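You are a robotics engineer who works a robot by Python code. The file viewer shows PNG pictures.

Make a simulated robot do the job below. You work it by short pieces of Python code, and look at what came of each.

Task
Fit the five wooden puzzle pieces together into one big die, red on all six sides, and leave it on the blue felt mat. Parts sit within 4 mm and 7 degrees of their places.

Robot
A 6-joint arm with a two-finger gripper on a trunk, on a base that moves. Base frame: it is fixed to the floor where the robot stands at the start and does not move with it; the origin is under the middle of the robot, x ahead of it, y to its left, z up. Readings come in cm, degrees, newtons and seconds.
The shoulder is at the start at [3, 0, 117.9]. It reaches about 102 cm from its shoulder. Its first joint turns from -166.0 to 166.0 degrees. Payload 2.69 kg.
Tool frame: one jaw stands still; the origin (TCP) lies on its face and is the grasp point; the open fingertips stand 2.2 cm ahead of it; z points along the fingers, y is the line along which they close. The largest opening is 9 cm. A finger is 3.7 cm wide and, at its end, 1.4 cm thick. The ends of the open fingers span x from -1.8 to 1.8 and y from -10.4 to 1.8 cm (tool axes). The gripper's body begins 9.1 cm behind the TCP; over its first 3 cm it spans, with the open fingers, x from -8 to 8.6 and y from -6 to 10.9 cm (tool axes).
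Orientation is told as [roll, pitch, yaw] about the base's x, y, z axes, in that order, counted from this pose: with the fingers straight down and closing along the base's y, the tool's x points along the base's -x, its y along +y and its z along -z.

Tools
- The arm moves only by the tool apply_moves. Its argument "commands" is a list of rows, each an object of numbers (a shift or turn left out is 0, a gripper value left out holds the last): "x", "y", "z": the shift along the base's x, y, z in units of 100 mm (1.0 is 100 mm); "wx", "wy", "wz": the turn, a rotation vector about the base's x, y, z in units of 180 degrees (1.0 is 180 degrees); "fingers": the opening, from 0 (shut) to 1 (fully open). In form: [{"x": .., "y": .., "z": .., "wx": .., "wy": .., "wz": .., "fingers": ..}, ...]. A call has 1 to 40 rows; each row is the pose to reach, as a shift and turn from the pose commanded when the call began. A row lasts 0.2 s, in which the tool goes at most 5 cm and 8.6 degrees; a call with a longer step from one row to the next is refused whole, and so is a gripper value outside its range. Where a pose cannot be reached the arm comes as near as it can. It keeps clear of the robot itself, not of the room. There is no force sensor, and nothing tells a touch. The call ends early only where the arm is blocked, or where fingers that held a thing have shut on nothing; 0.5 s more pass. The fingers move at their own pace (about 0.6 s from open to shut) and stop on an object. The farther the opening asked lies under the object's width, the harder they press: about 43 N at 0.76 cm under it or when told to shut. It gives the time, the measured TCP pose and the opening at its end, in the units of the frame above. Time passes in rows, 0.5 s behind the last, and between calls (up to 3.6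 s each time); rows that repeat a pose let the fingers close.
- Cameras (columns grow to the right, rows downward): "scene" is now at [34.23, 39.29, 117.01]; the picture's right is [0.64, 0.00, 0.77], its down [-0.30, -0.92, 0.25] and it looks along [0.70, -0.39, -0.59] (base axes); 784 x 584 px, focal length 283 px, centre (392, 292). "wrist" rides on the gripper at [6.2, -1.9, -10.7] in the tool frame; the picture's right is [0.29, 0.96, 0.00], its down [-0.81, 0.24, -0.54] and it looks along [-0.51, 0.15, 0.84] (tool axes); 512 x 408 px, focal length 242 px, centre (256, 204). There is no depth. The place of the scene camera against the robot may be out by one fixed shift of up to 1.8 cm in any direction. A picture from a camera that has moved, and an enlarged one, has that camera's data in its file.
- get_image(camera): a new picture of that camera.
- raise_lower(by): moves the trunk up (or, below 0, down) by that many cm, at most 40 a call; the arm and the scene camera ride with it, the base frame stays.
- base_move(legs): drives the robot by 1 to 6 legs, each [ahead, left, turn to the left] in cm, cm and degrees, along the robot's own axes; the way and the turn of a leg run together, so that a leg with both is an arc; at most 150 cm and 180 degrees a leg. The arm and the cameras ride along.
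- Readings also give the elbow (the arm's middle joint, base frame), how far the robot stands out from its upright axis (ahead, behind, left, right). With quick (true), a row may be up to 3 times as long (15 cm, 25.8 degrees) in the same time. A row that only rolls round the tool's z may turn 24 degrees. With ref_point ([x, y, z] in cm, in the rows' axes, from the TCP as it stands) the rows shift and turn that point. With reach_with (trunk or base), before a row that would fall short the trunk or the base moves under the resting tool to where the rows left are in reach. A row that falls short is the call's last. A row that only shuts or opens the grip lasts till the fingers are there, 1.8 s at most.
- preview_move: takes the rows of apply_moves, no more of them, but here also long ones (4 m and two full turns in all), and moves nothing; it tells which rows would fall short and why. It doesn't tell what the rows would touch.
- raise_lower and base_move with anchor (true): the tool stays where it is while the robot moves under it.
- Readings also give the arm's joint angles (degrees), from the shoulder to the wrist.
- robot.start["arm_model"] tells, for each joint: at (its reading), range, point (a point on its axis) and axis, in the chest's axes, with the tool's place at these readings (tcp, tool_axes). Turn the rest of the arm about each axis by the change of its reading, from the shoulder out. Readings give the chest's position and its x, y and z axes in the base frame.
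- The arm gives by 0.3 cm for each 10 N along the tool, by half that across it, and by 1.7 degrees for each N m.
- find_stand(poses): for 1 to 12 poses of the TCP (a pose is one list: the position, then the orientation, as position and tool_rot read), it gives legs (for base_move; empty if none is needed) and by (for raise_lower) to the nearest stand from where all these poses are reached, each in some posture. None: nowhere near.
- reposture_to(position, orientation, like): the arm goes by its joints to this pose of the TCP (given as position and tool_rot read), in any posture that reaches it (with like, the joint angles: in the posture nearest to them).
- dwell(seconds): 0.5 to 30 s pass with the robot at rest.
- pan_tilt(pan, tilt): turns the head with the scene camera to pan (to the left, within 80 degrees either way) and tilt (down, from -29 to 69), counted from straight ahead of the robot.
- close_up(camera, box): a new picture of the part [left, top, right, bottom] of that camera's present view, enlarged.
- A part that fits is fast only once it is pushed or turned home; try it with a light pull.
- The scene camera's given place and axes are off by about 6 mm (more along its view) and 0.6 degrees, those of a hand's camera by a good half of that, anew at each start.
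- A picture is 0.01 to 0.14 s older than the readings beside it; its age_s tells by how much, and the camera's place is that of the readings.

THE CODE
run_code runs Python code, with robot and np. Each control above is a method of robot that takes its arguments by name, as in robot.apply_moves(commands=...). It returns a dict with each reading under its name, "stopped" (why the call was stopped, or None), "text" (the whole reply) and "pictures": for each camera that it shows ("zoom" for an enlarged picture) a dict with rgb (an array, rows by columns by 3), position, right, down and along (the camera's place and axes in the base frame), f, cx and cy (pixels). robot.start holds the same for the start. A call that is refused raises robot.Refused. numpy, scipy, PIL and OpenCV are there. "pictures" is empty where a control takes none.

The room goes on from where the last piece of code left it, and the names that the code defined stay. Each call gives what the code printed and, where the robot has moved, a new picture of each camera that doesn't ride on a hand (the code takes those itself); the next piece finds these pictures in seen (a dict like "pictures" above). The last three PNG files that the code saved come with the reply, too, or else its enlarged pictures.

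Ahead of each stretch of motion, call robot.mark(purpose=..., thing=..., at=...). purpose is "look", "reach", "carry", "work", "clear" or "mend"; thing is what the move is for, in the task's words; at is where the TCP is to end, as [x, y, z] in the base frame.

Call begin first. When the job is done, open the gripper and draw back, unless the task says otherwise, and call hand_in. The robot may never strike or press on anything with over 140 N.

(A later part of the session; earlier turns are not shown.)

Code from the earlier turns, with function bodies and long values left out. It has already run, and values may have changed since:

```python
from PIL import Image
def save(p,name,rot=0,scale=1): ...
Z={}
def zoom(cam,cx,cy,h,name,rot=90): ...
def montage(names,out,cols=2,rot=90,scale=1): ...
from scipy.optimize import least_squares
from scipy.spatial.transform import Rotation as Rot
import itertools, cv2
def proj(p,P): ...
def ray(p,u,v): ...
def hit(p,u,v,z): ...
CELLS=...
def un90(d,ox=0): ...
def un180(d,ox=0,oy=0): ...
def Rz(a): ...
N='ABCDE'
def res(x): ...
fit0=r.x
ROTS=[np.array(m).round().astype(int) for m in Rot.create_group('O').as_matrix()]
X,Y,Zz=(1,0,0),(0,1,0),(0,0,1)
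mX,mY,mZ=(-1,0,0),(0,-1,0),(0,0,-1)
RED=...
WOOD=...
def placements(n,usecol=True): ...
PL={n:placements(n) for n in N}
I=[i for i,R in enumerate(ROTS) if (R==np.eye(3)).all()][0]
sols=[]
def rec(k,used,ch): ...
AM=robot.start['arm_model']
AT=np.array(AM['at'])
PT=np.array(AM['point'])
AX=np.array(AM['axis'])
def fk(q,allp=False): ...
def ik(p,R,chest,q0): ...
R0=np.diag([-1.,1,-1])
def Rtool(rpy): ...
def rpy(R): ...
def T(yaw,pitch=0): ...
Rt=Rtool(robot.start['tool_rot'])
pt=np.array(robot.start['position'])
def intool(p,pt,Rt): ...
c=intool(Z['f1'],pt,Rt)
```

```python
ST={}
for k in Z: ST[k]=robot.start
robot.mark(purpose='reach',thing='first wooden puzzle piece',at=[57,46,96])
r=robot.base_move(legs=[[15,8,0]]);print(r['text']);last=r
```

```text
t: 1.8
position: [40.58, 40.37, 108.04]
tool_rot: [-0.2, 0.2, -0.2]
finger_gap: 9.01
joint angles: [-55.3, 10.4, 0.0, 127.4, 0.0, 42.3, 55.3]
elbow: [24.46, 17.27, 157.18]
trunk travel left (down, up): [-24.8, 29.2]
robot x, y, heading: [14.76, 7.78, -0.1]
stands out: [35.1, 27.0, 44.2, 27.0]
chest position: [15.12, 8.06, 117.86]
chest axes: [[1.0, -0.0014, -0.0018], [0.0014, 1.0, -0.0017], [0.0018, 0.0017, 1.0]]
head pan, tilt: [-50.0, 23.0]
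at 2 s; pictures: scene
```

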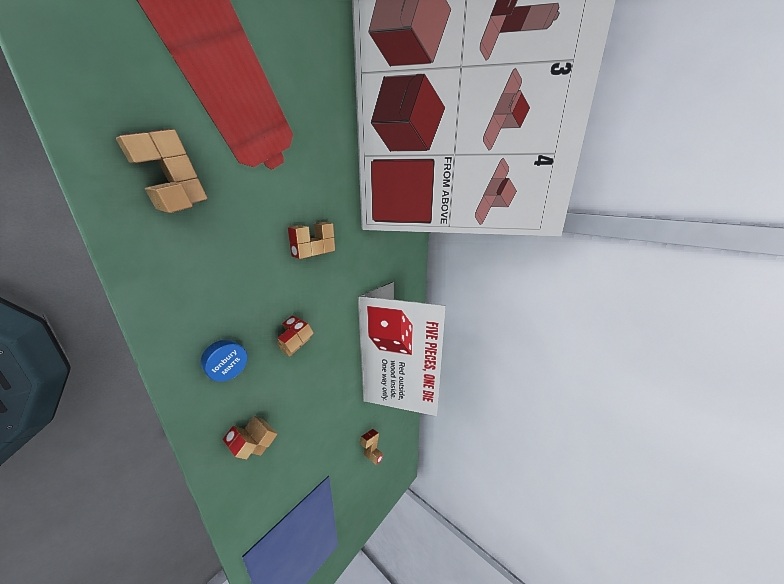

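```python
S=fit0[0];ZT=fit0[1]
POSE={n:(Rz(fit0[4+3*i]),np.array([fit0[2+3*i],fit0[3+3*i],ZT])) for i,n in enumerate(N)}
CORN=np.array(list(itertools.product((0,1),repeat=3)))
def corners(n,pose=None):
    R,t=pose or POSE[n]
    return np.concatenate([(np.array(c)+CORN) for c in CELLS[n]])*S@R.T+t
def shot(cam,tag):
    r=robot.get_image(camera=cam);Z[tag]=r['pictures'][cam];ST[tag]=last;return Z[tag]
def zoomP(cam,full,P,name,margin=1.3):
    H,W=full['rgb'].shape[:2]
    if ((P-full['position'])@full['along']).min()<1: return None
    uv=proj(full,P);lo,hi=uv.min(0),uv.max(0);c=(lo+hi)/2
    if not(0<c[0]<W and 0<c[1]<H): return None
    k=min(1,max((hi-lo)[0]*margin/W,(hi-lo)[1]*margin/H,1/6))
    w,h=W*k,H*k
    l=np.clip(c[0]-w/2,0,W-w);t=np.clip(c[1]-h/2,0,H-h)
    r=robot.close_up(camera=cam,box=[float(l),float(t),float(min(W,l+w)),float(min(H,t+h))])
    Z[name]=r['pictures']['zoom'];ST[name]=last;return Z[name]
def survey(tag,cams=('scene','wrist'),names=N):
    got=[]
    for cam in cams:
        c='' if cam=='scene' else 'w'
        full=shot(cam,cam[0]+tag)
        for n in names:
            if zoomP(cam,full,corners(n),n+c+tag) is not None: got.append(n+c+tag)
    return got
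g=survey('1');print(g)
montage([k for k in g if 'w' not in k],'m1.png',cols=3,scale=0.8)
montage([k for k in g if 'w' in k]+['w1'],'m2.png',cols=3,rot=180)
print({k:v for k,v in Z['s1'].items() if k!='rgb'})
c=intool(Z['w1'],np.array(last['position']),Rtool(last['tool_rot']));print({k:c[k] for k in('position','right','down','along')})
```

```text
['A1', 'B1', 'C1', 'D1', 'E1', 'Aw1', 'Bw1', 'Cw1', 'Dw1']
{'position': array([ 49.33,  47.18, 116.91]), 'right': array([0.6453, 0.0017, 0.7639]), 'down': array([-0.2991, -0.9196,  0.2547]), 'along': array([ 0.7029, -0.3929, -0.5929]), 'f': 283.3, 'cx': 392.0, 'cy': 292.0, 'age_s': 0.03}
{'position': array([  6.26102583,  -1.90920743, -10.73161137]), 'right': array([2.89331114e-01, 9.57203653e-01, 5.68717063e-04]), 'down': array([-0.80798138,  0.24455861, -0.53608058]), 'along': array([-0.51332502,  0.15473013,  0.84417834])}
at 2 s; pictures: m1.png, m2.png
```

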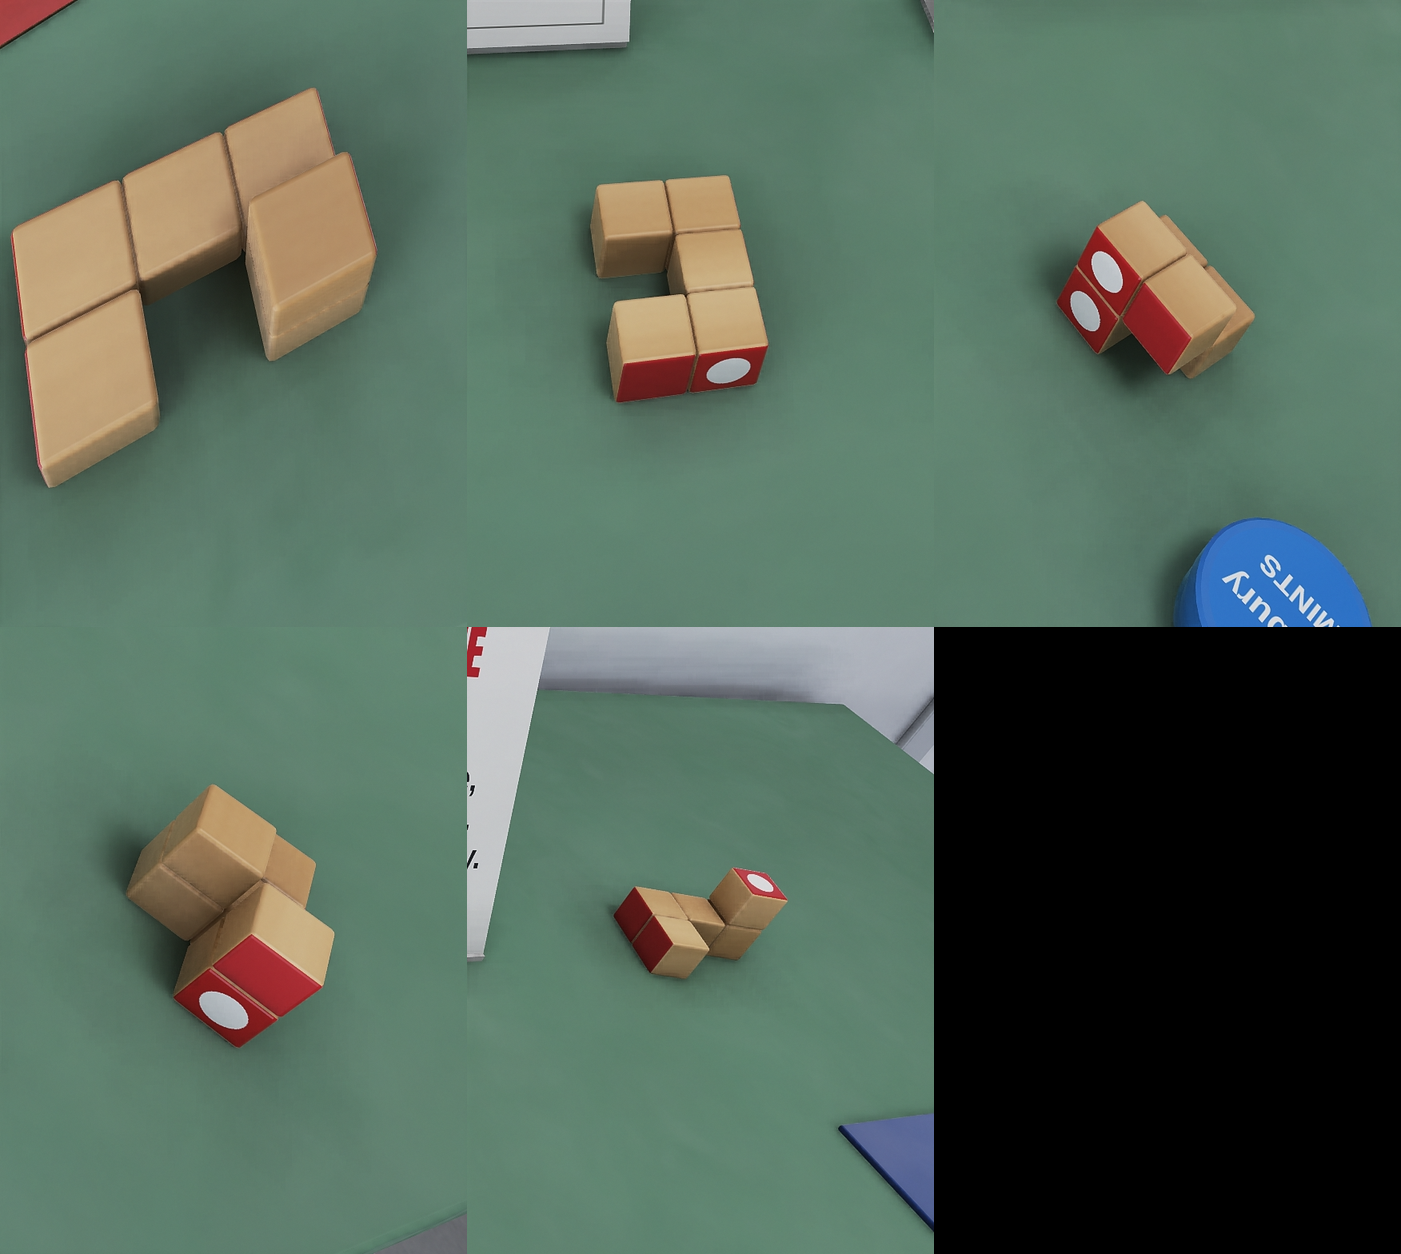

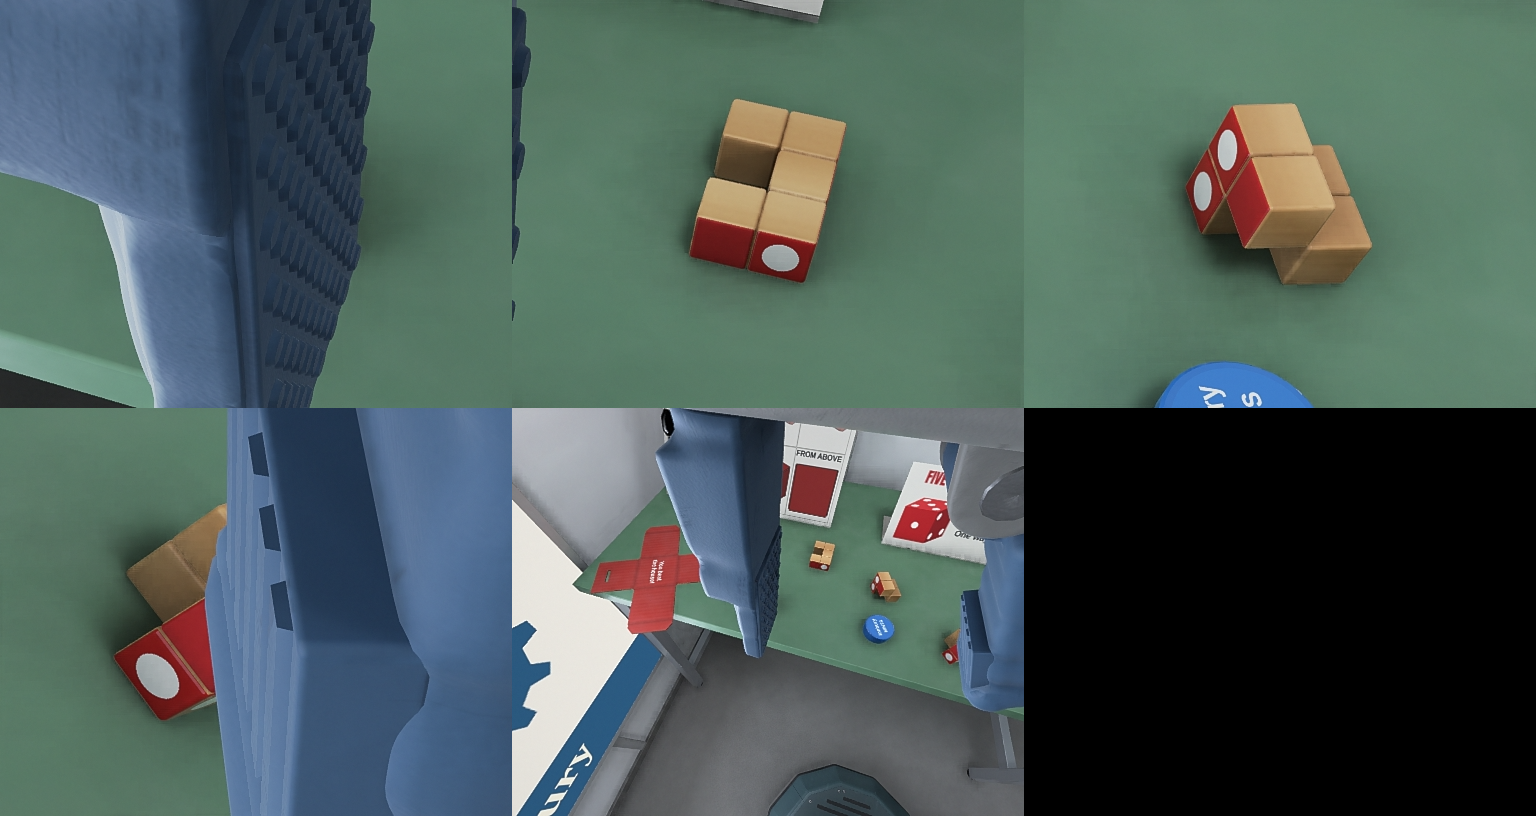

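```python
from scipy.ndimage import map_coordinates, gaussian_filter
GEO=dict(c=0.02,r=0.08)
EDGES=[(a,(a+1)%3,(a+2)%3,s1,s2) for a in range(3) for s1 in(-1,1) for s2 in(-1,1)]
def warm(p):
    if 'warm' not in p:
        im=p['rgb'].astype(float);p['warm']=gaussian_filter(im[...,0]-(im[...,1]+im[...,2])/2,0.7)
    return p['warm']
def silpts(p,pose,smp,s,c,r):
    # smp: cell centre (cells), u (unit offset, +-1 across, t along), edge dir, outward dir
    R,t=pose
    ax=(smp['cc']*s+smp['u']*(s/2-c-r))@R.T+t
    e=smp['e']@R.T;o=smp['o']@R.T
    n=np.cross(e,ax-p['position']);n/=np.linalg.norm(n,axis=1)[:,None];n*=np.sign((n*o).sum(1))[:,None]
    return ax+r*n,e,n
def hullmask(p,items):
    H,W=p['rgb'].shape[:2];m=np.zeros((H,W),np.uint8)
    for n,(R,t) in items:
        for cell in CELLS[n]:
            P=((np.array(cell)+.5)*S+(CORN*2-1)*(S/2-GEO['c']-GEO['r']*0.3))@R.T+t
            if ((P-p['position'])@p['along']).min()<0.5: continue
            uv=np.clip(proj(p,P)-.5,-2e4,2e4)
            cv2.fillConvexPoly(m,cv2.convexHull((uv*8).astype(np.int32)),1,shift=3)
    return m
def find_edges(p,n,pose,win=0.3,others=(),nper=7,bad=None):
    R,t=pose;L=dict(cc=[],u=[],e=[],o=[]);cl=R.T@(p['position']-t)
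    for cell in CELLS[n]:
        cc=np.array(cell)+.5;d=cl-cc*S
        for a,b,c_,s1,s2 in EDGES:
            if (s1*d[b]>S/2)!=(s2*d[c_]>S/2):
                for tt in np.linspace(-.85,.85,nper):
                    u=np.zeros(3);u[a]=tt;u[b]=s1;u[c_]=s2;o=u.copy();o[a]=0
                    L['cc'].append(cc);L['u'].append(u);L['e'].append(np.eye(3)[a]);L['o'].append(o)
    L={k:np.array(v) for k,v in L.items()}
    P,e,nn=silpts(p,pose,L,S,GEO['c'],GEO['r'])
    uv=proj(p,P);te=proj(p,P+e*.01)-uv;te/=np.linalg.norm(te,axis=1)[:,None]
    n2=np.stack([-te[:,1],te[:,0]],1);k=((proj(p,P+nn*.01)-uv)*n2).sum(1)/.01;n2*=np.sign(k)[:,None];k=np.abs(k)
    m=hullmask(p,[(n,pose)]+list(others));H,W=m.shape;wm=warm(p);keep=[];tg=[]
    for i in range(len(uv)):
        if not(8<uv[i,0]<W-8 and 8<uv[i,1]<H-8): continue
        q=np.array([uv[i]+n2[i]*k[i]*dd for dd in(.08,.2)]).astype(int);q=np.clip(q,0,[W-1,H-1])
        if m[q[:,1],q[:,0]].any(): continue
        if bad is not None and (bad[q[:,1],q[:,0]].any() or bad[int(uv[i,1]),int(uv[i,0])]): continue
        w=max(3,win*k[i]);ss=np.arange(-w-5,w+5.01,.5);xy=uv[i]+ss[:,None]*n2[i]-.5
        v=map_coordinates(wm,[xy[:,1],xy[:,0]],order=1,mode='nearest')
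        cr=[j for j in range(9,len(ss)-10) if v[j]>2>=v[j+1] and v[j-8]>10 and v[j+9]<-5]
        if not cr: continue
        j=min(cr,key=lambda j:abs(ss[j]))
        g=-np.diff(v[j-8:j+10]);g=np.clip(g-0.3*g.max(),0,None)
        s0=(g*(ss[j-8:j+9]+.25)).sum()/g.sum()
        keep.append(i);tg.append(uv[i]+s0*n2[i])
    out={kk:v[keep] for kk,v in L.items()};out.update(n2=n2[keep],k=k[keep],tg=np.array(tg).reshape(-1,2));return out
def eres(p,pose,E,s=None,c=None,r=None):
    if len(E['k'])==0: return np.zeros(0)
    P,_,_=silpts(p,pose,E,s or S,GEO['c'] if c is None else c,GEO['r'] if r is None else r)
    return ((proj(p,P)-E['tg'])*E['n2']).sum(1)/E['k']
def cen(n): return (np.array(CELLS[n]).mean(0)+.5)*S
def pert(n,pose,x):
    R,t=pose;c=R@cen(n)+t;dR=Rot.from_rotvec(x[3:6]).as_matrix()
    return dR@R,c+x[:3]-dR@R@cen(n)
def fit6(p,n,pose,wins=(.6,.3,.15,.08),others=(),bad=None,flat=False,pw=0.01):
    for win in wins:
        E=find_edges(p,n,pose,win,others,bad=bad)
        if len(E['k'])<8: return pose,E,9
        W=np.array([pw,pw,pw,pw*3,pw*3,pw*3])
        if flat: W[3:5]=1e3
        if flat==2: W[2]=1e3
        r=least_squares(lambda x:np.r_[eres(p,pert(n,pose,x),E),x*W],np.zeros(6),loss='soft_l1',f_scale=win/8)
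        pose=pert(n,pose,r.x)
    return pose,E,np.sqrt(np.mean(eres(p,pose,E)**2))
def overlay(p,items,Es=(),scale=1.5):
    im=cv2.resize(p['rgb'],None,fx=scale,fy=scale,interpolation=cv2.INTER_CUBIC)
    for n,(R,t) in items:
        cl=R.T@(p['position']-t)
        for cell in CELLS[n]:
            cc=(np.array(cell)+.5)*S;d=cl-cc
            for a,b,c_,s1,s2 in EDGES:
                if (s1*d[b]>S/2) or (s2*d[c_]>S/2):
                    u=np.zeros((2,3));u[:,a]=[-1,1];u[:,b]=s1;u[:,c_]=s2
                    P=(cc+u*(S/2-GEO['c']))@R.T+t
                    if ((P-p['position'])@p['along']).min()<.5: continue
                    q=np.clip((proj(p,P)*scale-.5)*8,-1e6,1e6).astype(int)
                    cv2.line(im,tuple(map(int,q[0])),tuple(map(int,q[1])),(0,255,255),1,cv2.LINE_AA,3)
    for E in Es:
        for q in E['tg']: cv2.circle(im,tuple(map(int,(q*scale-.5)*8)),12,(255,0,255),-1,cv2.LINE_AA,3)
    return im
def mont(ims,out,cols=2):
    H=max(i.shape[0] for i in ims);W=max(i.shape[1] for i in ims);rows=(len(ims)+cols-1)//cols
    M=np.zeros((rows*H,cols*W,3),np.uint8)
    for i,im in enumerate(ims): M[(i//cols)*H:(i//cols)*H+im.shape[0],(i%cols)*W:(i%cols)*W+im.shape[1]]=im
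    Image.fromarray(M).save(out)
ED={};ims=[]
for k in ['A0','B0','C0','D0','E0','Bw0','Cw0','Dw0','A1','B1','C1','D1','E1','Bw1','Cw1']:
    po,E,e=fit6(Z[k],k[0],POSE[k[0]],wins=(.8,.5,.3,.15,.08));ED[k]=E
    print(k,len(E['k']),round(e,4),(po[0]@cen(k[0])+po[1]).round(2),Rot.from_matrix(po[0]).as_euler('xyz',degrees=True).round(1))
    if k[-1]=='1': ims.append(overlay(Z[k],[(k[0],po)],[E],1))
mont(ims[:6],'m1.png',2)
```

```text
A0 116 0.009 [56.26 46.55 85.39] [-0.2  0.5 11.9]
B0 95 0.0169 [69.87 38.41 85.29] [-0.6  0.7 -0.7]
C0 69 0.0028 [65.15 26.59 85.89] [-0.3  0.2 19.3]
D0 88 0.0268 [56.98 14.87 85.9 ] [ -0.3  -0.2 -55.2]
E0 92 0.0029 [78.74 -7.51 85.71] [ -0.5  -0.1 -14.6]
Bw0 81 0.0492 [70.26 37.72 84.26] [ 0.  -0.3 -1.3]
Cw0 71 0.0047 [64.88 25.91 85.18] [ 0.1 -0.1 18.8]
Dw0 94 0.0036 [56.64 14.24 85.03] [  0.    0.1 -55.9]
A1 107 0.012 [57.02 46.84 85.45] [-0.2  0.5 11.9]
B1 97 0.0064 [70.81 38.7  85.17] [-0.2  0.2 -0.7]
C1 29 0.0202 [64.5  26.81 86.56] [ 4.1 -0.4 19.6]
D1 80 0.0041 [57.72 15.12 85.93] [ -0.2  -0.3 -55.3]
E1 90 0.0019 [79.43 -7.25 85.78] [ -0.4  -0.2 -14.5]
Bw1 98 0.0179 [70.13 37.97 84.99] [-0.3  1.1 -1.3]
Cw1 70 0.0033 [65.39 26.2  85.36] [ 0.1 -0.1 18.7]
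at 2 s; pictures: m1.png
```

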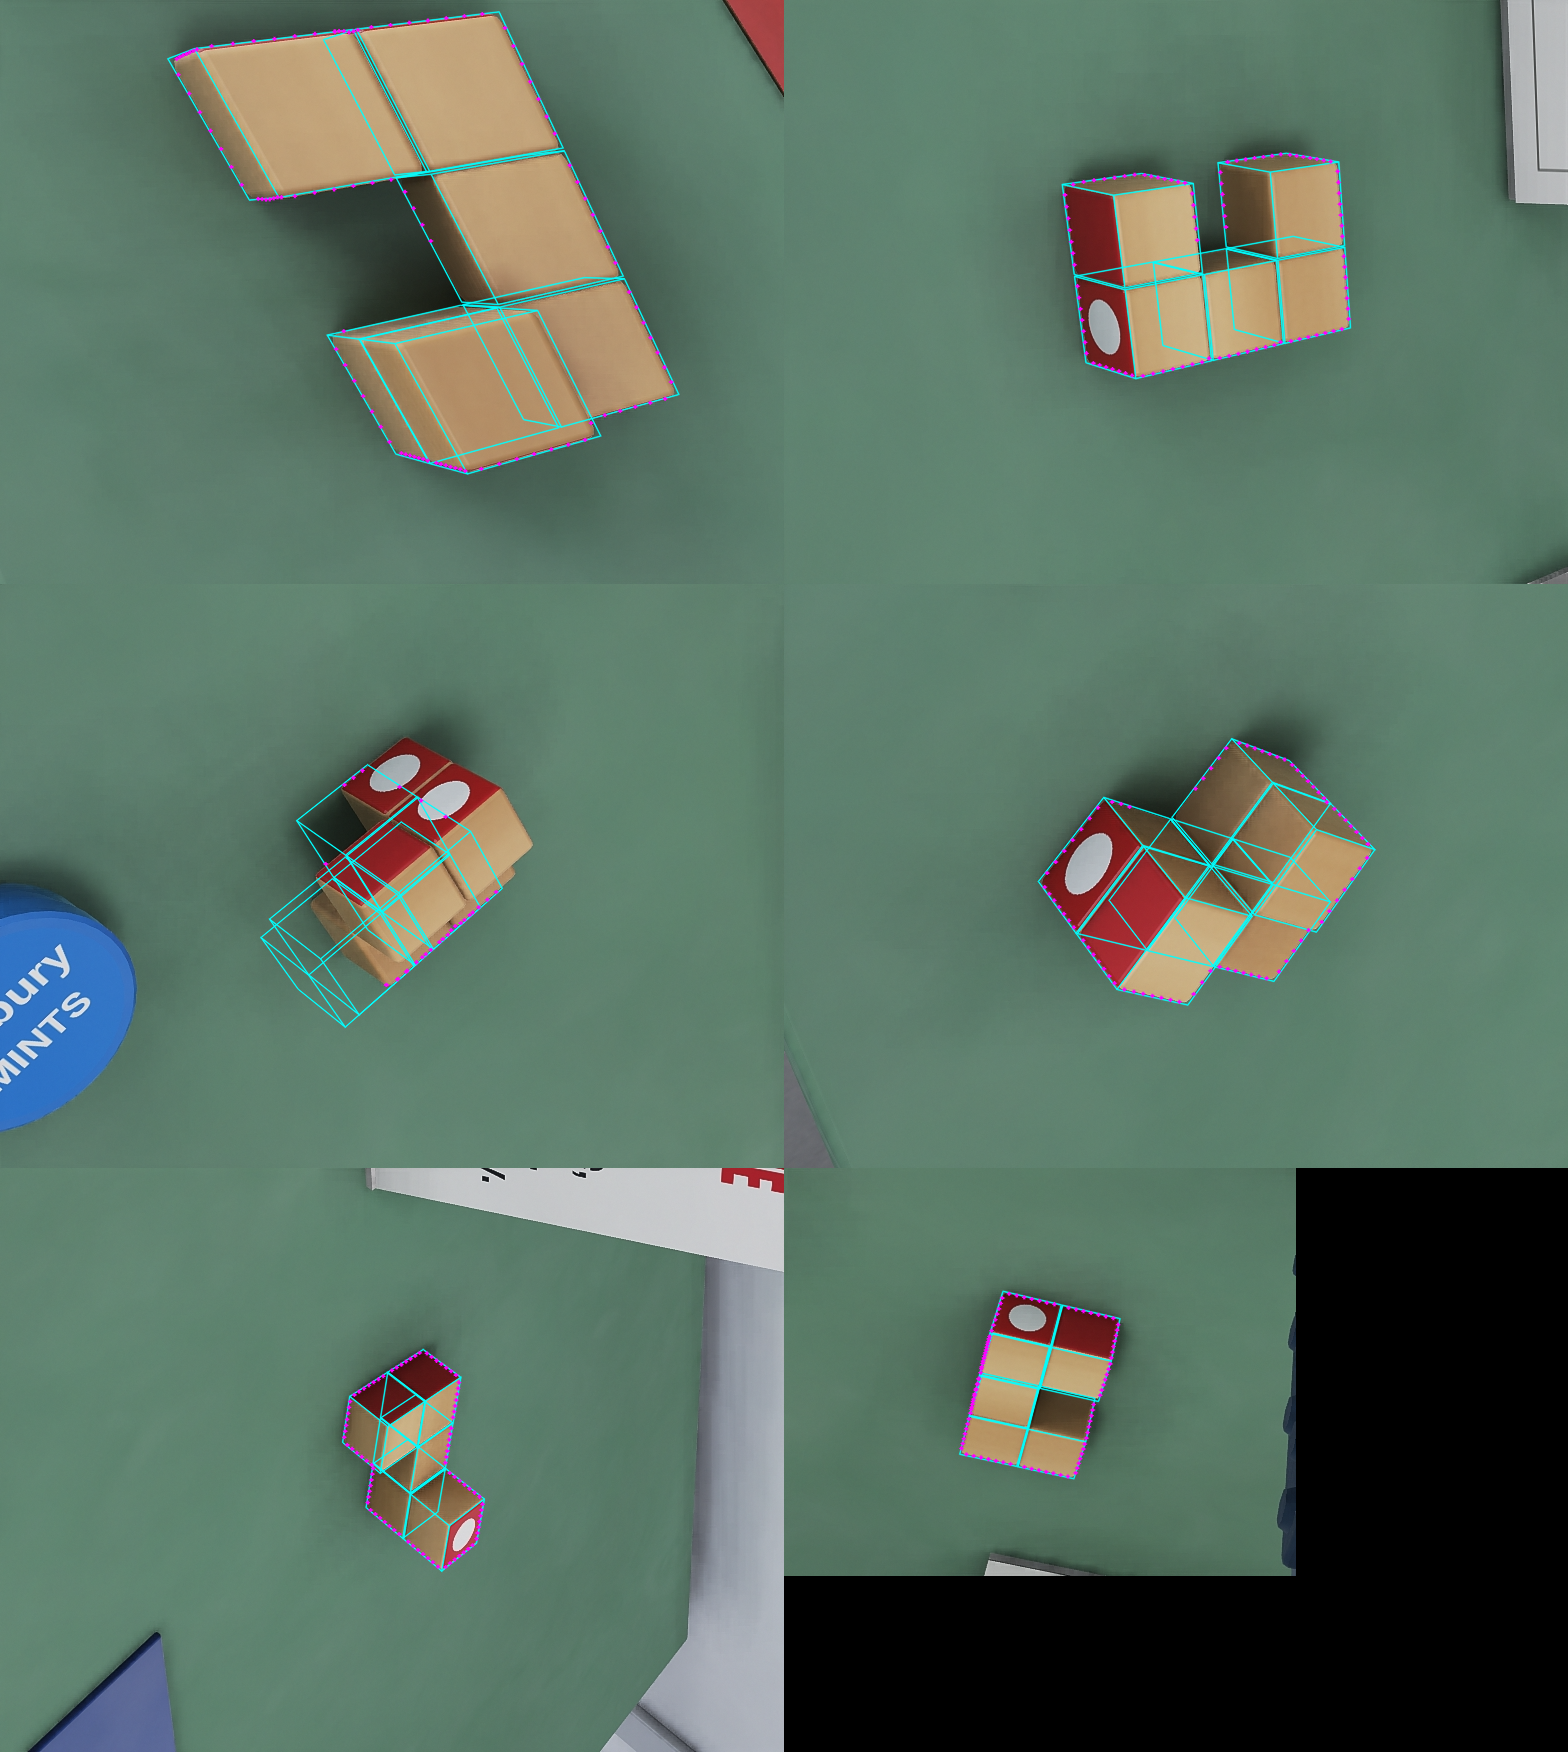

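```python
def coarse(p,n,pose,rng=2.0):
    m=hullmask(p,[(n,pose)]).astype(np.float32);w=(warm(p)>8).astype(np.float32)*2-1
    c=pose[0]@cen(n)+pose[1];z=(c-p['position'])@p['along'];k=p['f']/z;d=int(min(250,rng*k))
    W=cv2.copyMakeBorder(w,d,d,d,d,cv2.BORDER_CONSTANT,value=0)
    r=cv2.matchTemplate(W,m,cv2.TM_CCORR);j,i=np.unravel_index(r.argmax(),r.shape)
    return pose[0],pose[1]+(p['right']*(i-d)+p['down']*(j-d))/k
for k in list(ED):
    po,E,e=fit6(Z[k],k[0],coarse(Z[k],k[0],POSE[k[0]]),wins=(.3,.15,.08,.05));ED[k]=E;print(k,len(E['k']),round(e,4),end='; ')
def camadj(p,mount,view=np.zeros(6)):
    B=np.stack([p['right'],p['down'],p['along']],1);U,_,Vt=np.linalg.svd(B);B=U@Vt
    B2=Rot.from_rotvec(view[3:]).as_matrix()@B@Rot.from_rotvec(mount[3:]).as_matrix()
    q=dict(p);q.update(position=p['position']+B@mount[:3]+view[:3],right=B2[:,0],down=B2[:,1],along=B2[:,2]);return q
MOUNT=dict(s=np.zeros(6),w=np.zeros(6));VIEW={}
def bundle(keys):
    global S,ZT
    views=sorted({k[1:] for k in keys})
    x0=np.r_[S,ZT,GEO['c'],GEO['r'],np.concatenate([[POSE0[n][1][0],POSE0[n][1][1],Rot.from_matrix(POSE0[n][0]).as_euler('xyz',degrees=True)[2]] for n in N]),MOUNT['s'],MOUNT['w'],np.concatenate([VIEW.get(v,np.zeros(6)) for v in views])]
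    def f(x):
        out=[]
        for k in keys:
            i=N.index(k[0]);vi=views.index(k[1:])
            p=camadj(Z[k],x[25:31] if k[1]=='w' else x[19:25],x[31+6*vi:37+6*vi])
            e=eres(p,(Rz(x[6+3*i]),np.array([x[4+3*i],x[5+3*i],x[1]])),ED[k],x[0],x[2],x[3])/0.01
            out.append(np.sign(e)*np.sqrt(2*(np.sqrt(1+e*e)-1))*0.6)
        d=np.radians(1)
        out+=[x[19:22]/1.2,x[22:25]/(.6*d),x[25:28]/.3,x[28:31]/(.35*d),(x[31:].reshape(-1,6)/np.r_[[.1]*3,[.08*d]*3]).ravel()]
        return np.concatenate(out)
    r=least_squares(f,x0,x_scale='jac');x=r.x
    sd=np.sqrt(np.diag(np.linalg.inv(r.jac.T@r.jac)))
    S,ZT,GEO['c'],GEO['r']=x[:4];MOUNT['s']=x[19:25];MOUNT['w']=x[25:31]
    for i,n in enumerate(N): POSE0[n]=(Rz(x[6+3*i]),np.array([x[4+3*i],x[5+3*i],x[1]]))
    for i,v in enumerate(views): VIEW[v]=x[31+6*i:37+6*i]
    print('\nS,ZT,c,r',x[:4].round(3),sd[:4].round(3),'rms',np.sqrt(np.mean(r.fun**2)).round(2));print(x[4:19].reshape(5,3).round(2),sd[4:7].round(2))
    for k in MOUNT: print(k,MOUNT[k][:3].round(2),np.degrees(MOUNT[k][3:]).round(2))
    print('sd w',sd[25:28].round(2))
    for v in views: print(v,VIEW[v][:3].round(2),np.degrees(VIEW[v][3:]).round(2))
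POSE0=dict(POSE)
import time;t0=time.time();bundle(list(ED));print(time.time()-t0)
POSE=dict(POSE0)
```

```text
A0 116 0.009; B0 89 0.0082; C0 69 0.0028; D0 80 0.0084; E0 92 0.0029; Bw0 81 0.0495; Cw0 72 0.0051; Dw0 94 0.0036; A1 105 0.009; B1 97 0.0064; C1 64 0.0049; D1 80 0.004; E1 90 0.0019; Bw1 98 0.0183; Cw1 70 0.0034; 
S,ZT,c,r [1.9890e+00 8.2119e+01 5.0000e-03 1.4000e-01] [0.012 0.372 0.002 0.006] rms 0.46
[[ 56.27  43.73  11.43]
 [ 69.    36.4   -1.04]
 [ 65.37  23.08  18.97]
 [ 55.33  14.93 -55.7 ]
 [ 77.34 -11.93 -14.86]] [0.35 0.33 0.24]
s [-0.24 -0.06  0.72] [-0.06 -0.2   0.51]
w [ 0.03  0.01 -0.04] [ 0.04  0.1  -0.22]
sd w [0.29 0.29 0.29]
0 [0.04 0.04 0.  ] [-0.01  0.   -0.01]
1 [-0.04 -0.04 -0.01] [ 0.01 -0.    0.01]
w0 [-0.05 -0.01  0.09] [-0.02 -0.02 -0.01]
w1 [ 0.05  0.02 -0.08] [0.02 0.03 0.02]
1.8195207118988037
at 2 s; pictures: none, as the robot has not moved
```

```python
c=intool(Z['f2'],pt,Rt);c['position']=np.array([6.2,-1.9,-10.7])
for u,v,x in [(197,65,1.5),(190,200,1.5),(220,415,-1.5),(130,72,1.5),(112,187,1.5),(165,420,-1.5),(243,225,-1.5),(205,25,1.5),(195,20,1.8)]:
    d=ray(c,u/1.6,v/1.6);print((u,v),(c['position']+d*(x-c['position'][0])/d[0]).round(2))
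c=intool(Z['w0'],pt,Rt);c['position']=np.array([6.2,-1.9,-10.7])
for x in(2,2.5,3):
    d=ray(c,15,320);print((c['position']+d*(x-c['position'][0])/d[0]).round(2))
r=robot.close_up(camera='wrist',box=[0,90,150,408]);save(r['pictures']['zoom'],'m1.png',0,2.5)
```

```text
(197, 65) [ 1.5  -8.67 -1.19]
(190, 200) [ 1.5  -7.08 -3.73]
(220, 415) [-1.5  -7.55 -3.16]
(130, 72) [ 1.5  -8.94 -1.74]
(112, 187) [ 1.5  -7.62 -3.82]
(165, 420) [-1.5  -7.93 -3.39]
(243, 225) [-1.5  -9.52  0.44]
(205, 25) [ 1.5  -9.27 -0.12]
(195, 20) [ 1.8  -8.94 -0.74]
[ 2.   -4.31 -8.63]
[ 2.5  -4.02 -8.88]
[ 3.   -3.74 -9.12]
at 2 s; pictures: m1.png
```

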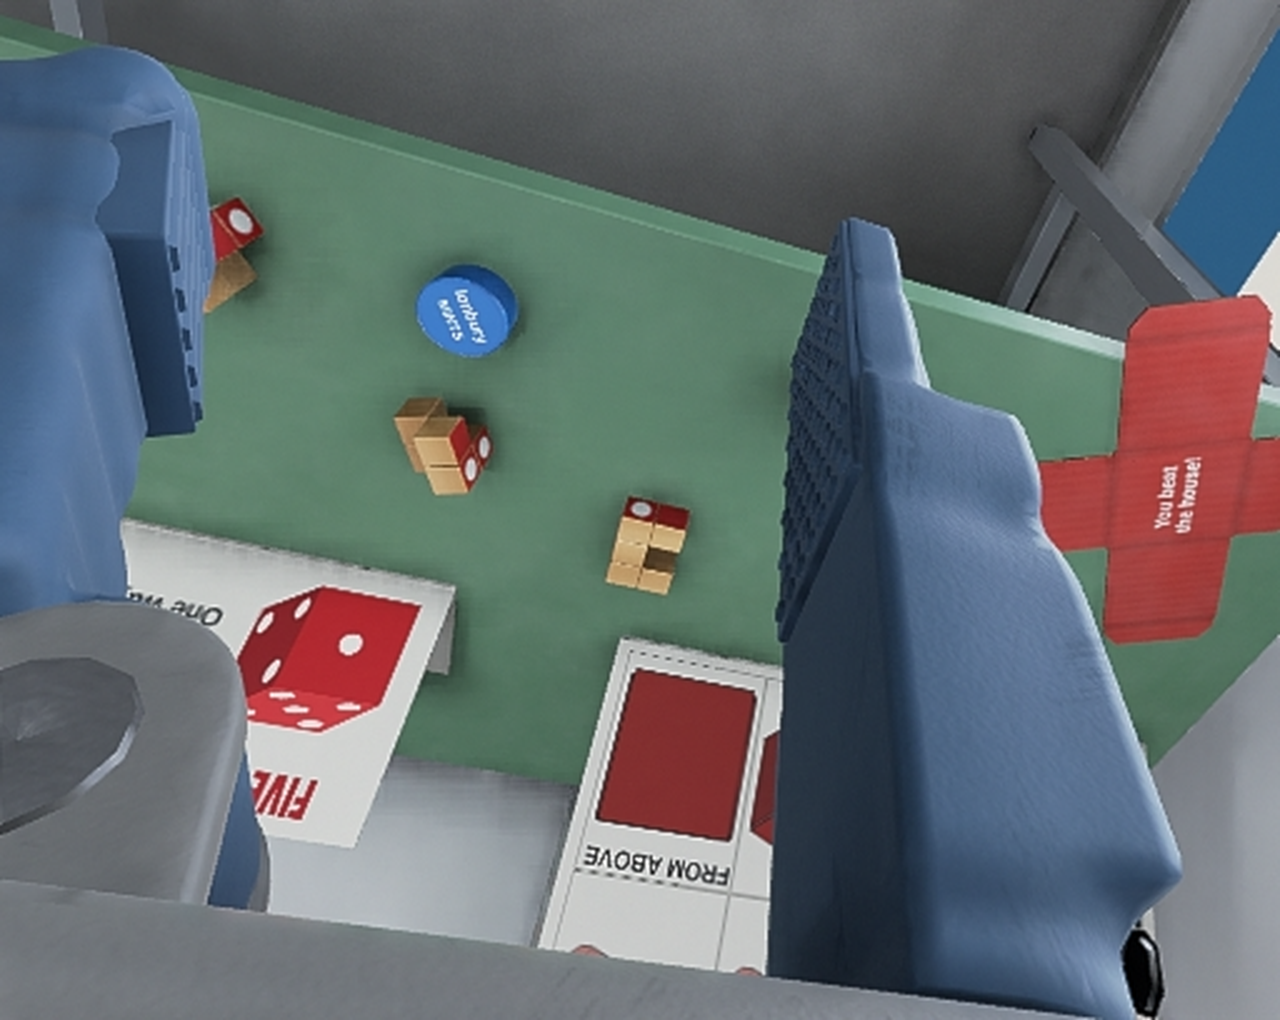

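```python
from scipy.spatial.transform import Slerp
CMD=dict(p=np.array(last['position'],float),R=T(0),g=1.0)
LOG=[]
def plan(wps,v=4.0,w=7.5,blend=3.0,acc=0.35,vend=0.15):
    # wps: list of (p,R or None,g or None)
    P=[CMD['p']];Rs=[CMD['R']];G=[CMD['g']]
    for p,R,g in wps:
        P.append(np.array(p,float));Rs.append(Rs[-1] if R is None else R);G.append(G[-1] if g is None else g)
    P=np.array(P);Q=Rot.from_matrix(np.array(Rs))
    L=np.array([max(np.linalg.norm(P[i+1]-P[i])/v,np.degrees((Q[i+1]*Q[i].inv()).magnitude())/w,1e-3) for i in range(len(P)-1)])
    U=np.r_[0,np.cumsum(L)];sl=Slerp(U,Q)
    n=1
    while True:
        st=np.minimum(1,np.minimum(acc*np.arange(1,n+1),vend+acc*np.arange(n)[::-1]))
        if st.sum()>=U[-1]: break
        n+=1
    us=np.minimum(np.cumsum(st)*U[-1]/st.sum(),U[-1])
    lin=lambda u:np.array([np.interp(u,U,P[:,k]) for k in range(3)])
    out=[]
    for u in us:
        p=lin(u)
        for i in range(1,len(P)-1):
            b=min(blend/v,L[i-1]/2,L[i]/2)
            if abs(u-U[i])<b:
                s=(u-U[i]+b)/(2*b);p=(1-s)**2*lin(U[i]-b)+2*s*(1-s)*P[i]+s*s*lin(U[i]+b)
        out.append((p,sl(u).as_matrix(),float(np.interp(u,U,G))))
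    return out
def torows(path):
    rows=[]
    for p,R,g in path:
        d=(p-CMD['p'])/10;w=Rot.from_matrix(R@CMD['R'].T).as_rotvec()/np.pi
        rows.append(dict(x=float(d[0]),y=float(d[1]),z=float(d[2]),wx=float(w[0]),wy=float(w[1]),wz=float(w[2]),fingers=float(np.clip(g,0,1))))
    return rows
def run(path,check=True):
    global last
    for i in range(0,len(path),40):
        part=path[i:i+40];rows=torows(part)
        r=robot.apply_moves(commands=rows);last=r
        CMD.update(p=part[-1][0].copy(),R=part[-1][1],g=part[-1][2]);LOG.append((dict(CMD),r));r['cmd']=dict(CMD)
        print('t',r['t'],'rows',len(rows),'cmd',CMD['p'].round(2),'read-cmd',(np.array(r['position'])-CMD['p']).round(2),np.degrees(Rot.from_matrix(Rtool(r['tool_rot'])@CMD['R'].T).as_rotvec()).round(2),'gap',r['finger_gap'],'q',r['joint angles'],'chest',r['chest position'])
        if r['stopped']: print(r['text']);raise RuntimeError('stopped: %s'%r['stopped'])
    return r
def go(wps,**kw): return run(plan(wps,**kw))
def prev(wps,**kw): print(robot.preview_move(commands=torows(plan(wps,**kw)[:40]))['text'])
def loc(n,ijk,pose=None):
    R,t=pose or POSE[n];return R@(np.array(ijk,float)*S)+t
def yawof(R): return np.degrees(np.arctan2(R[1,0],R[0,0]))
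gp=loc('D',(1.5,2.15,1.5));print(gp)
wp=[((gp[0],gp[1],99),T(-55.7),0.6)]
prev(wp)
robot.mark(purpose='reach',thing='T-shaped wooden puzzle piece',at=[float(x) for x in gp])
go(wp)
g=survey('2');print(g)
Rt_=Rtool(last['tool_rot']);P=np.array([[x,y,z] for x in(-2,2) for y in(-9,4) for z in(-10,3)])@Rt_.T+last['position']
zoomP('scene',Z['s2'],P,'hand2',1.1);save(Z['hand2'],'m1.png',90,1.6)
montage([k for k in g if 'w' in k]+['w2'],'m2.png',cols=3,rot=0)
```

```text
[60.5387952  14.87464648 85.10172229]
every row is in reach
t 5.2 rows 11 cmd [60.54 14.87 99.  ] read-cmd [-0.25 -0.08  0.24] [-0.09  0.3   0.1 ] gap 5.4 q [-9.3, 24.2, 0.0, 125.1, 0.0, 31.0, 64.9] chest [15.22, 7.85, 117.83]
['E2', 'Cw2', 'Dw2', 'Ew2']
Traceback (most recent call last):
  File "code14", line 55, in <module>
    zoomP('scene',Z['s2'],P,'hand2',1.1);save(Z['hand2'],'m1.png',90,1.6)
                                              ~^^^^^^^^^
KeyError: 'hand2'
at 5 s; pictures: scene, 034_zoom.png, 035_zoom.png, 036_zoom.png
```

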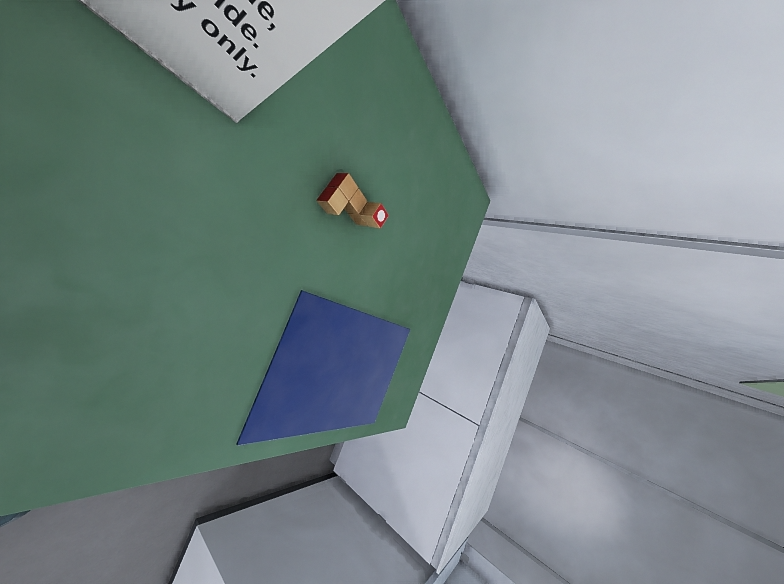

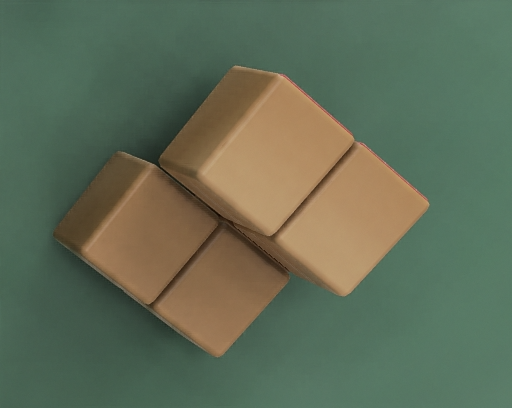

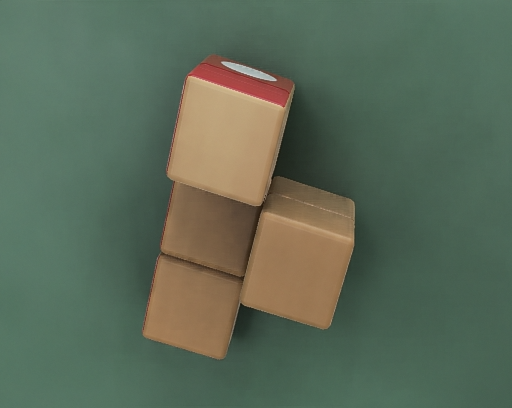

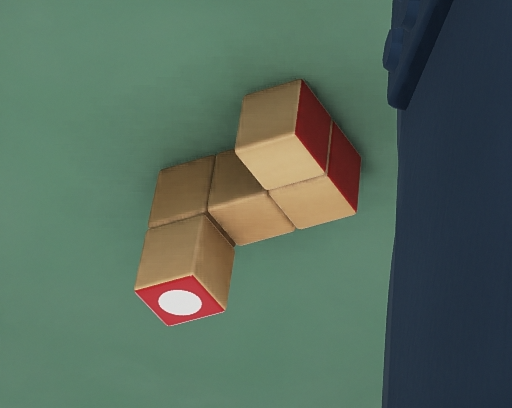

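```python
print({k:v for k,v in Z['s2'].items() if k!='rgb'});print(last['text'])
save(Z['w2'],'m1.png',0,2.5)
c=intool(Z['w2'],np.array(last['position']),Rtool(last['tool_rot']));print({k:c[k] for k in('position','right','down','along')})
for k in('s0','s1','s2'):
    st=ST[k];q=st['joint angles'];a,b,pts=fk(q,True);CA=np.array(st['chest axes']).T
    wr=CA@pts[5]+st['chest position'];print(k,'fk tcp',(CA@a+st['chest position']).round(2),st['position'],'cam-wrist',(Rz(q[0])@(Z[k]['position']-wr)).round(1),(Rz(q[0])@Z[k]['along']).round(2))
```

```text
{'position': array([ 70.99,  11.33, 108.05]), 'right': array([ 0.3675, -0.53  ,  0.7642]), 'down': array([-0.9272, -0.2721,  0.2572]), 'along': array([ 0.0717, -0.8032, -0.5914]), 'f': 283.3, 'cx': 392.0, 'cy': 292.0, 'age_s': 0.046}
t: 5.2
position: [60.29, 14.79, 99.24]
tool_rot: [-0.3, 0.1, -55.6]
finger_gap: 5.4
joint angles: [-9.3, 24.2, 0.0, 125.1, 0.0, 31.0, 64.9]
elbow: [37.7, 11.12, 153.11]
joints allow a turn about the tool's z of: [100.0, -230.0]
trunk travel left (down, up): [-24.8, 29.2]
robot x, y, heading: [14.74, 7.78, -0.1]
stands out: [59.2, 27.0, 27.0, 27.0]
chest position: [15.22, 7.85, 117.83]
chest axes: [[1.0, -0.0014, -0.0025], [0.0014, 1.0, -0.0003], [0.0025, 0.0003, 1.0]]
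head pan, tilt: [-50.0, 23.0]
{'position': array([  6.06210089,  -1.81955847, -10.59005381]), 'right': array([ 2.86822235e-01,  9.58002205e-01, -1.54585116e-05]), 'down': array([-0.80961933,  0.24234216, -0.53459009]), 'along': array([-0.51207637,  0.15328941,  0.84511651])}
s0 fk tcp [ 25.35  32.31 108.26] [25.48, 32.43, 108.07] cam-wrist [ 10.8  -3.3 -15. ] [ 0.08 -0.8  -0.59]
s1 fk tcp [ 40.34  40.13 108.21] [40.58, 40.37, 108.04] cam-wrist [ 10.9  -3.4 -15.1] [ 0.08 -0.8  -0.59]
s2 fk tcp [60.11 14.53 99.25] [60.29, 14.79, 99.24] cam-wrist [ 10.1  -4.9 -15. ] [-0.06 -0.8  -0.59]
at 5 s; pictures: m1.png
```

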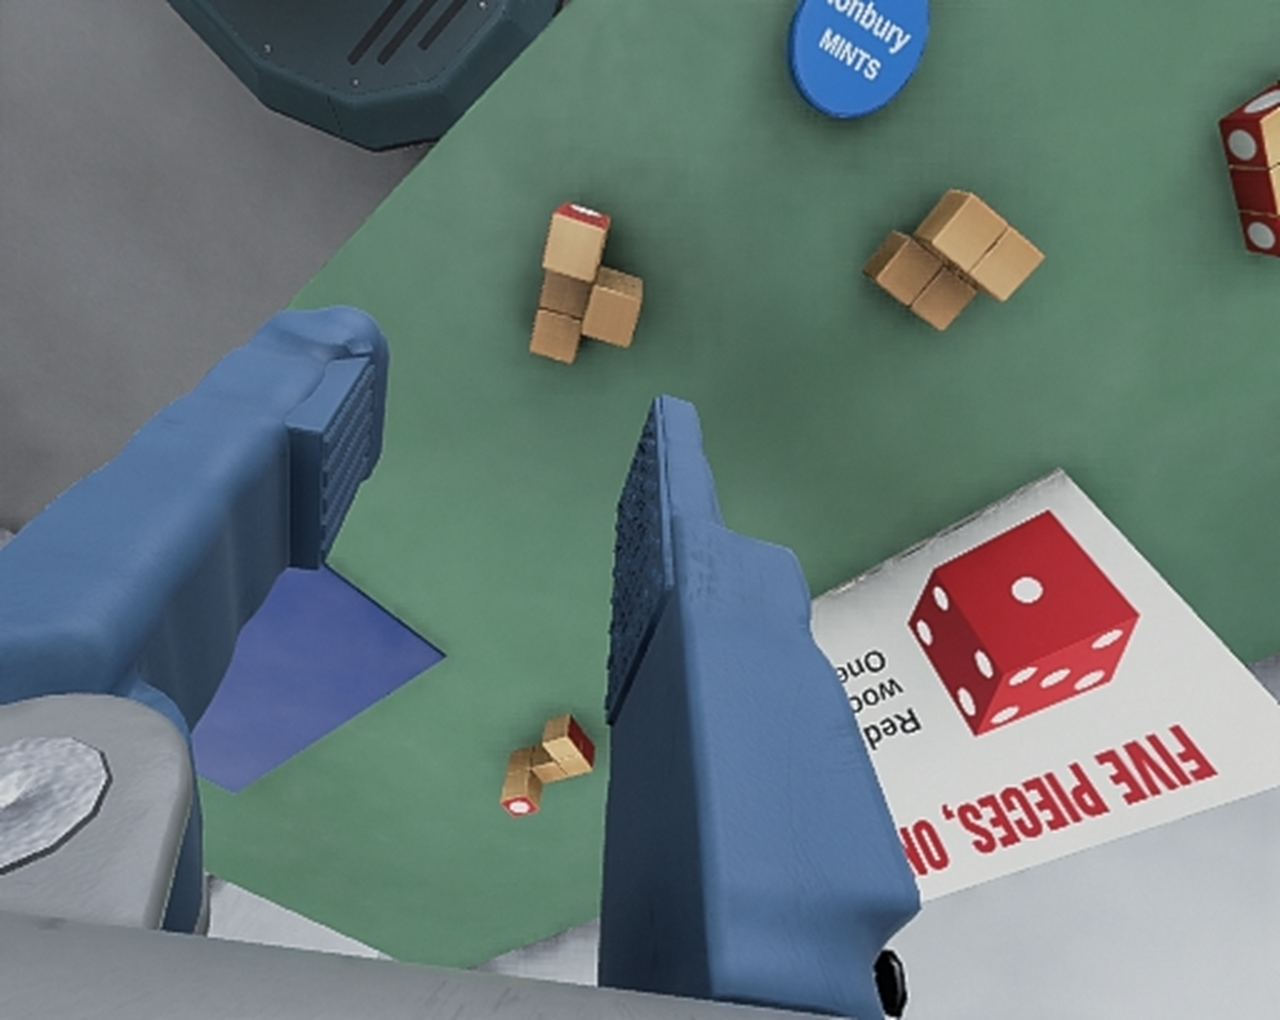

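```python
for k in('s0','s1','s2'):
    st=ST[k];c=intool(Z[k],np.array(st['position']),Rtool(st['tool_rot']));print({kk:c[kk].round(2) for kk in('position','right','down','along')})
def addviews(keys,rng=1.5):
    for k in keys:
        p=camadj(Z[k],MOUNT['w' if k[1]=='w' else 's'])
        po,E,e=fit6(p,k[0],coarse(p,k[0],POSE0[k[0]],rng),wins=(.3,.15,.08,.05));ED[k]=E;print(k,len(E['k']),round(e,4),end='; ')
addviews(['E2','Cw2','Dw2','Ew2']);bundle(list(ED));POSE=dict(POSE0)
r=robot.close_up(camera='wrist',box=[60,110,220,238]);Z['jaw2']=r['pictures']['zoom'];save(Z['jaw2'],'m1.png',0,2)
r=robot.close_up(camera='wrist',box=[180,150,360,294]);Z['fix2']=r['pictures']['zoom'];save(Z['fix2'],'m2.png',0,2)
```

```text
{'position': array([-8.72,  6.86, -8.97]), 'right': array([-0.64,  0.  , -0.77]), 'down': array([ 0.3 , -0.92, -0.25]), 'along': array([-0.71, -0.39,  0.59])}
{'position': array([-8.7 ,  6.81, -8.92]), 'right': array([-0.64,  0.  , -0.77]), 'down': array([ 0.3 , -0.92, -0.25]), 'along': array([-0.71, -0.39,  0.59])}
{'position': array([-8.88,  6.83, -8.86]), 'right': array([-0.64, -0.  , -0.77]), 'down': array([ 0.3 , -0.92, -0.25]), 'along': array([-0.7 , -0.39,  0.59])}
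E2 96 0.0017; Cw2 92 0.0072; Dw2 97 0.0091; Ew2 93 0.0022; 
S,ZT,c,r [1.9870e+00 8.2136e+01 5.0000e-03 1.4100e-01] [0.009 0.331 0.002 0.005] rms 0.45
[[ 56.41  43.83  11.46]
 [ 69.14  36.51  -1.01]
 [ 65.52  23.2   19.04]
 [ 55.49  15.05 -55.72]
 [ 77.49 -11.76 -14.84]] [0.22 0.24 0.22]
s [-0.07 -0.14  0.9 ] [-0.04 -0.18  0.5 ]
w [0.18 0.1  0.02] [ 0.02  0.08 -0.23]
sd w [0.17 0.2  0.26]
0 [-0.06  0.1  -0.02] [0.01 0.02 0.  ]
1 [-0.15  0.03 -0.02] [0.03 0.02 0.02]
2 [ 0.01 -0.25  0.03] [-0.05  0.01 -0.03]
w0 [ 0.06 -0.07  0.06] [-0.03 -0.02 -0.  ]
w1 [ 0.13 -0.04 -0.11] [-0.    0.02  0.03]
w2 [0.   0.23 0.06] [ 0.01 -0.03 -0.02]
at 5 s; pictures: m1.png, m2.png
```

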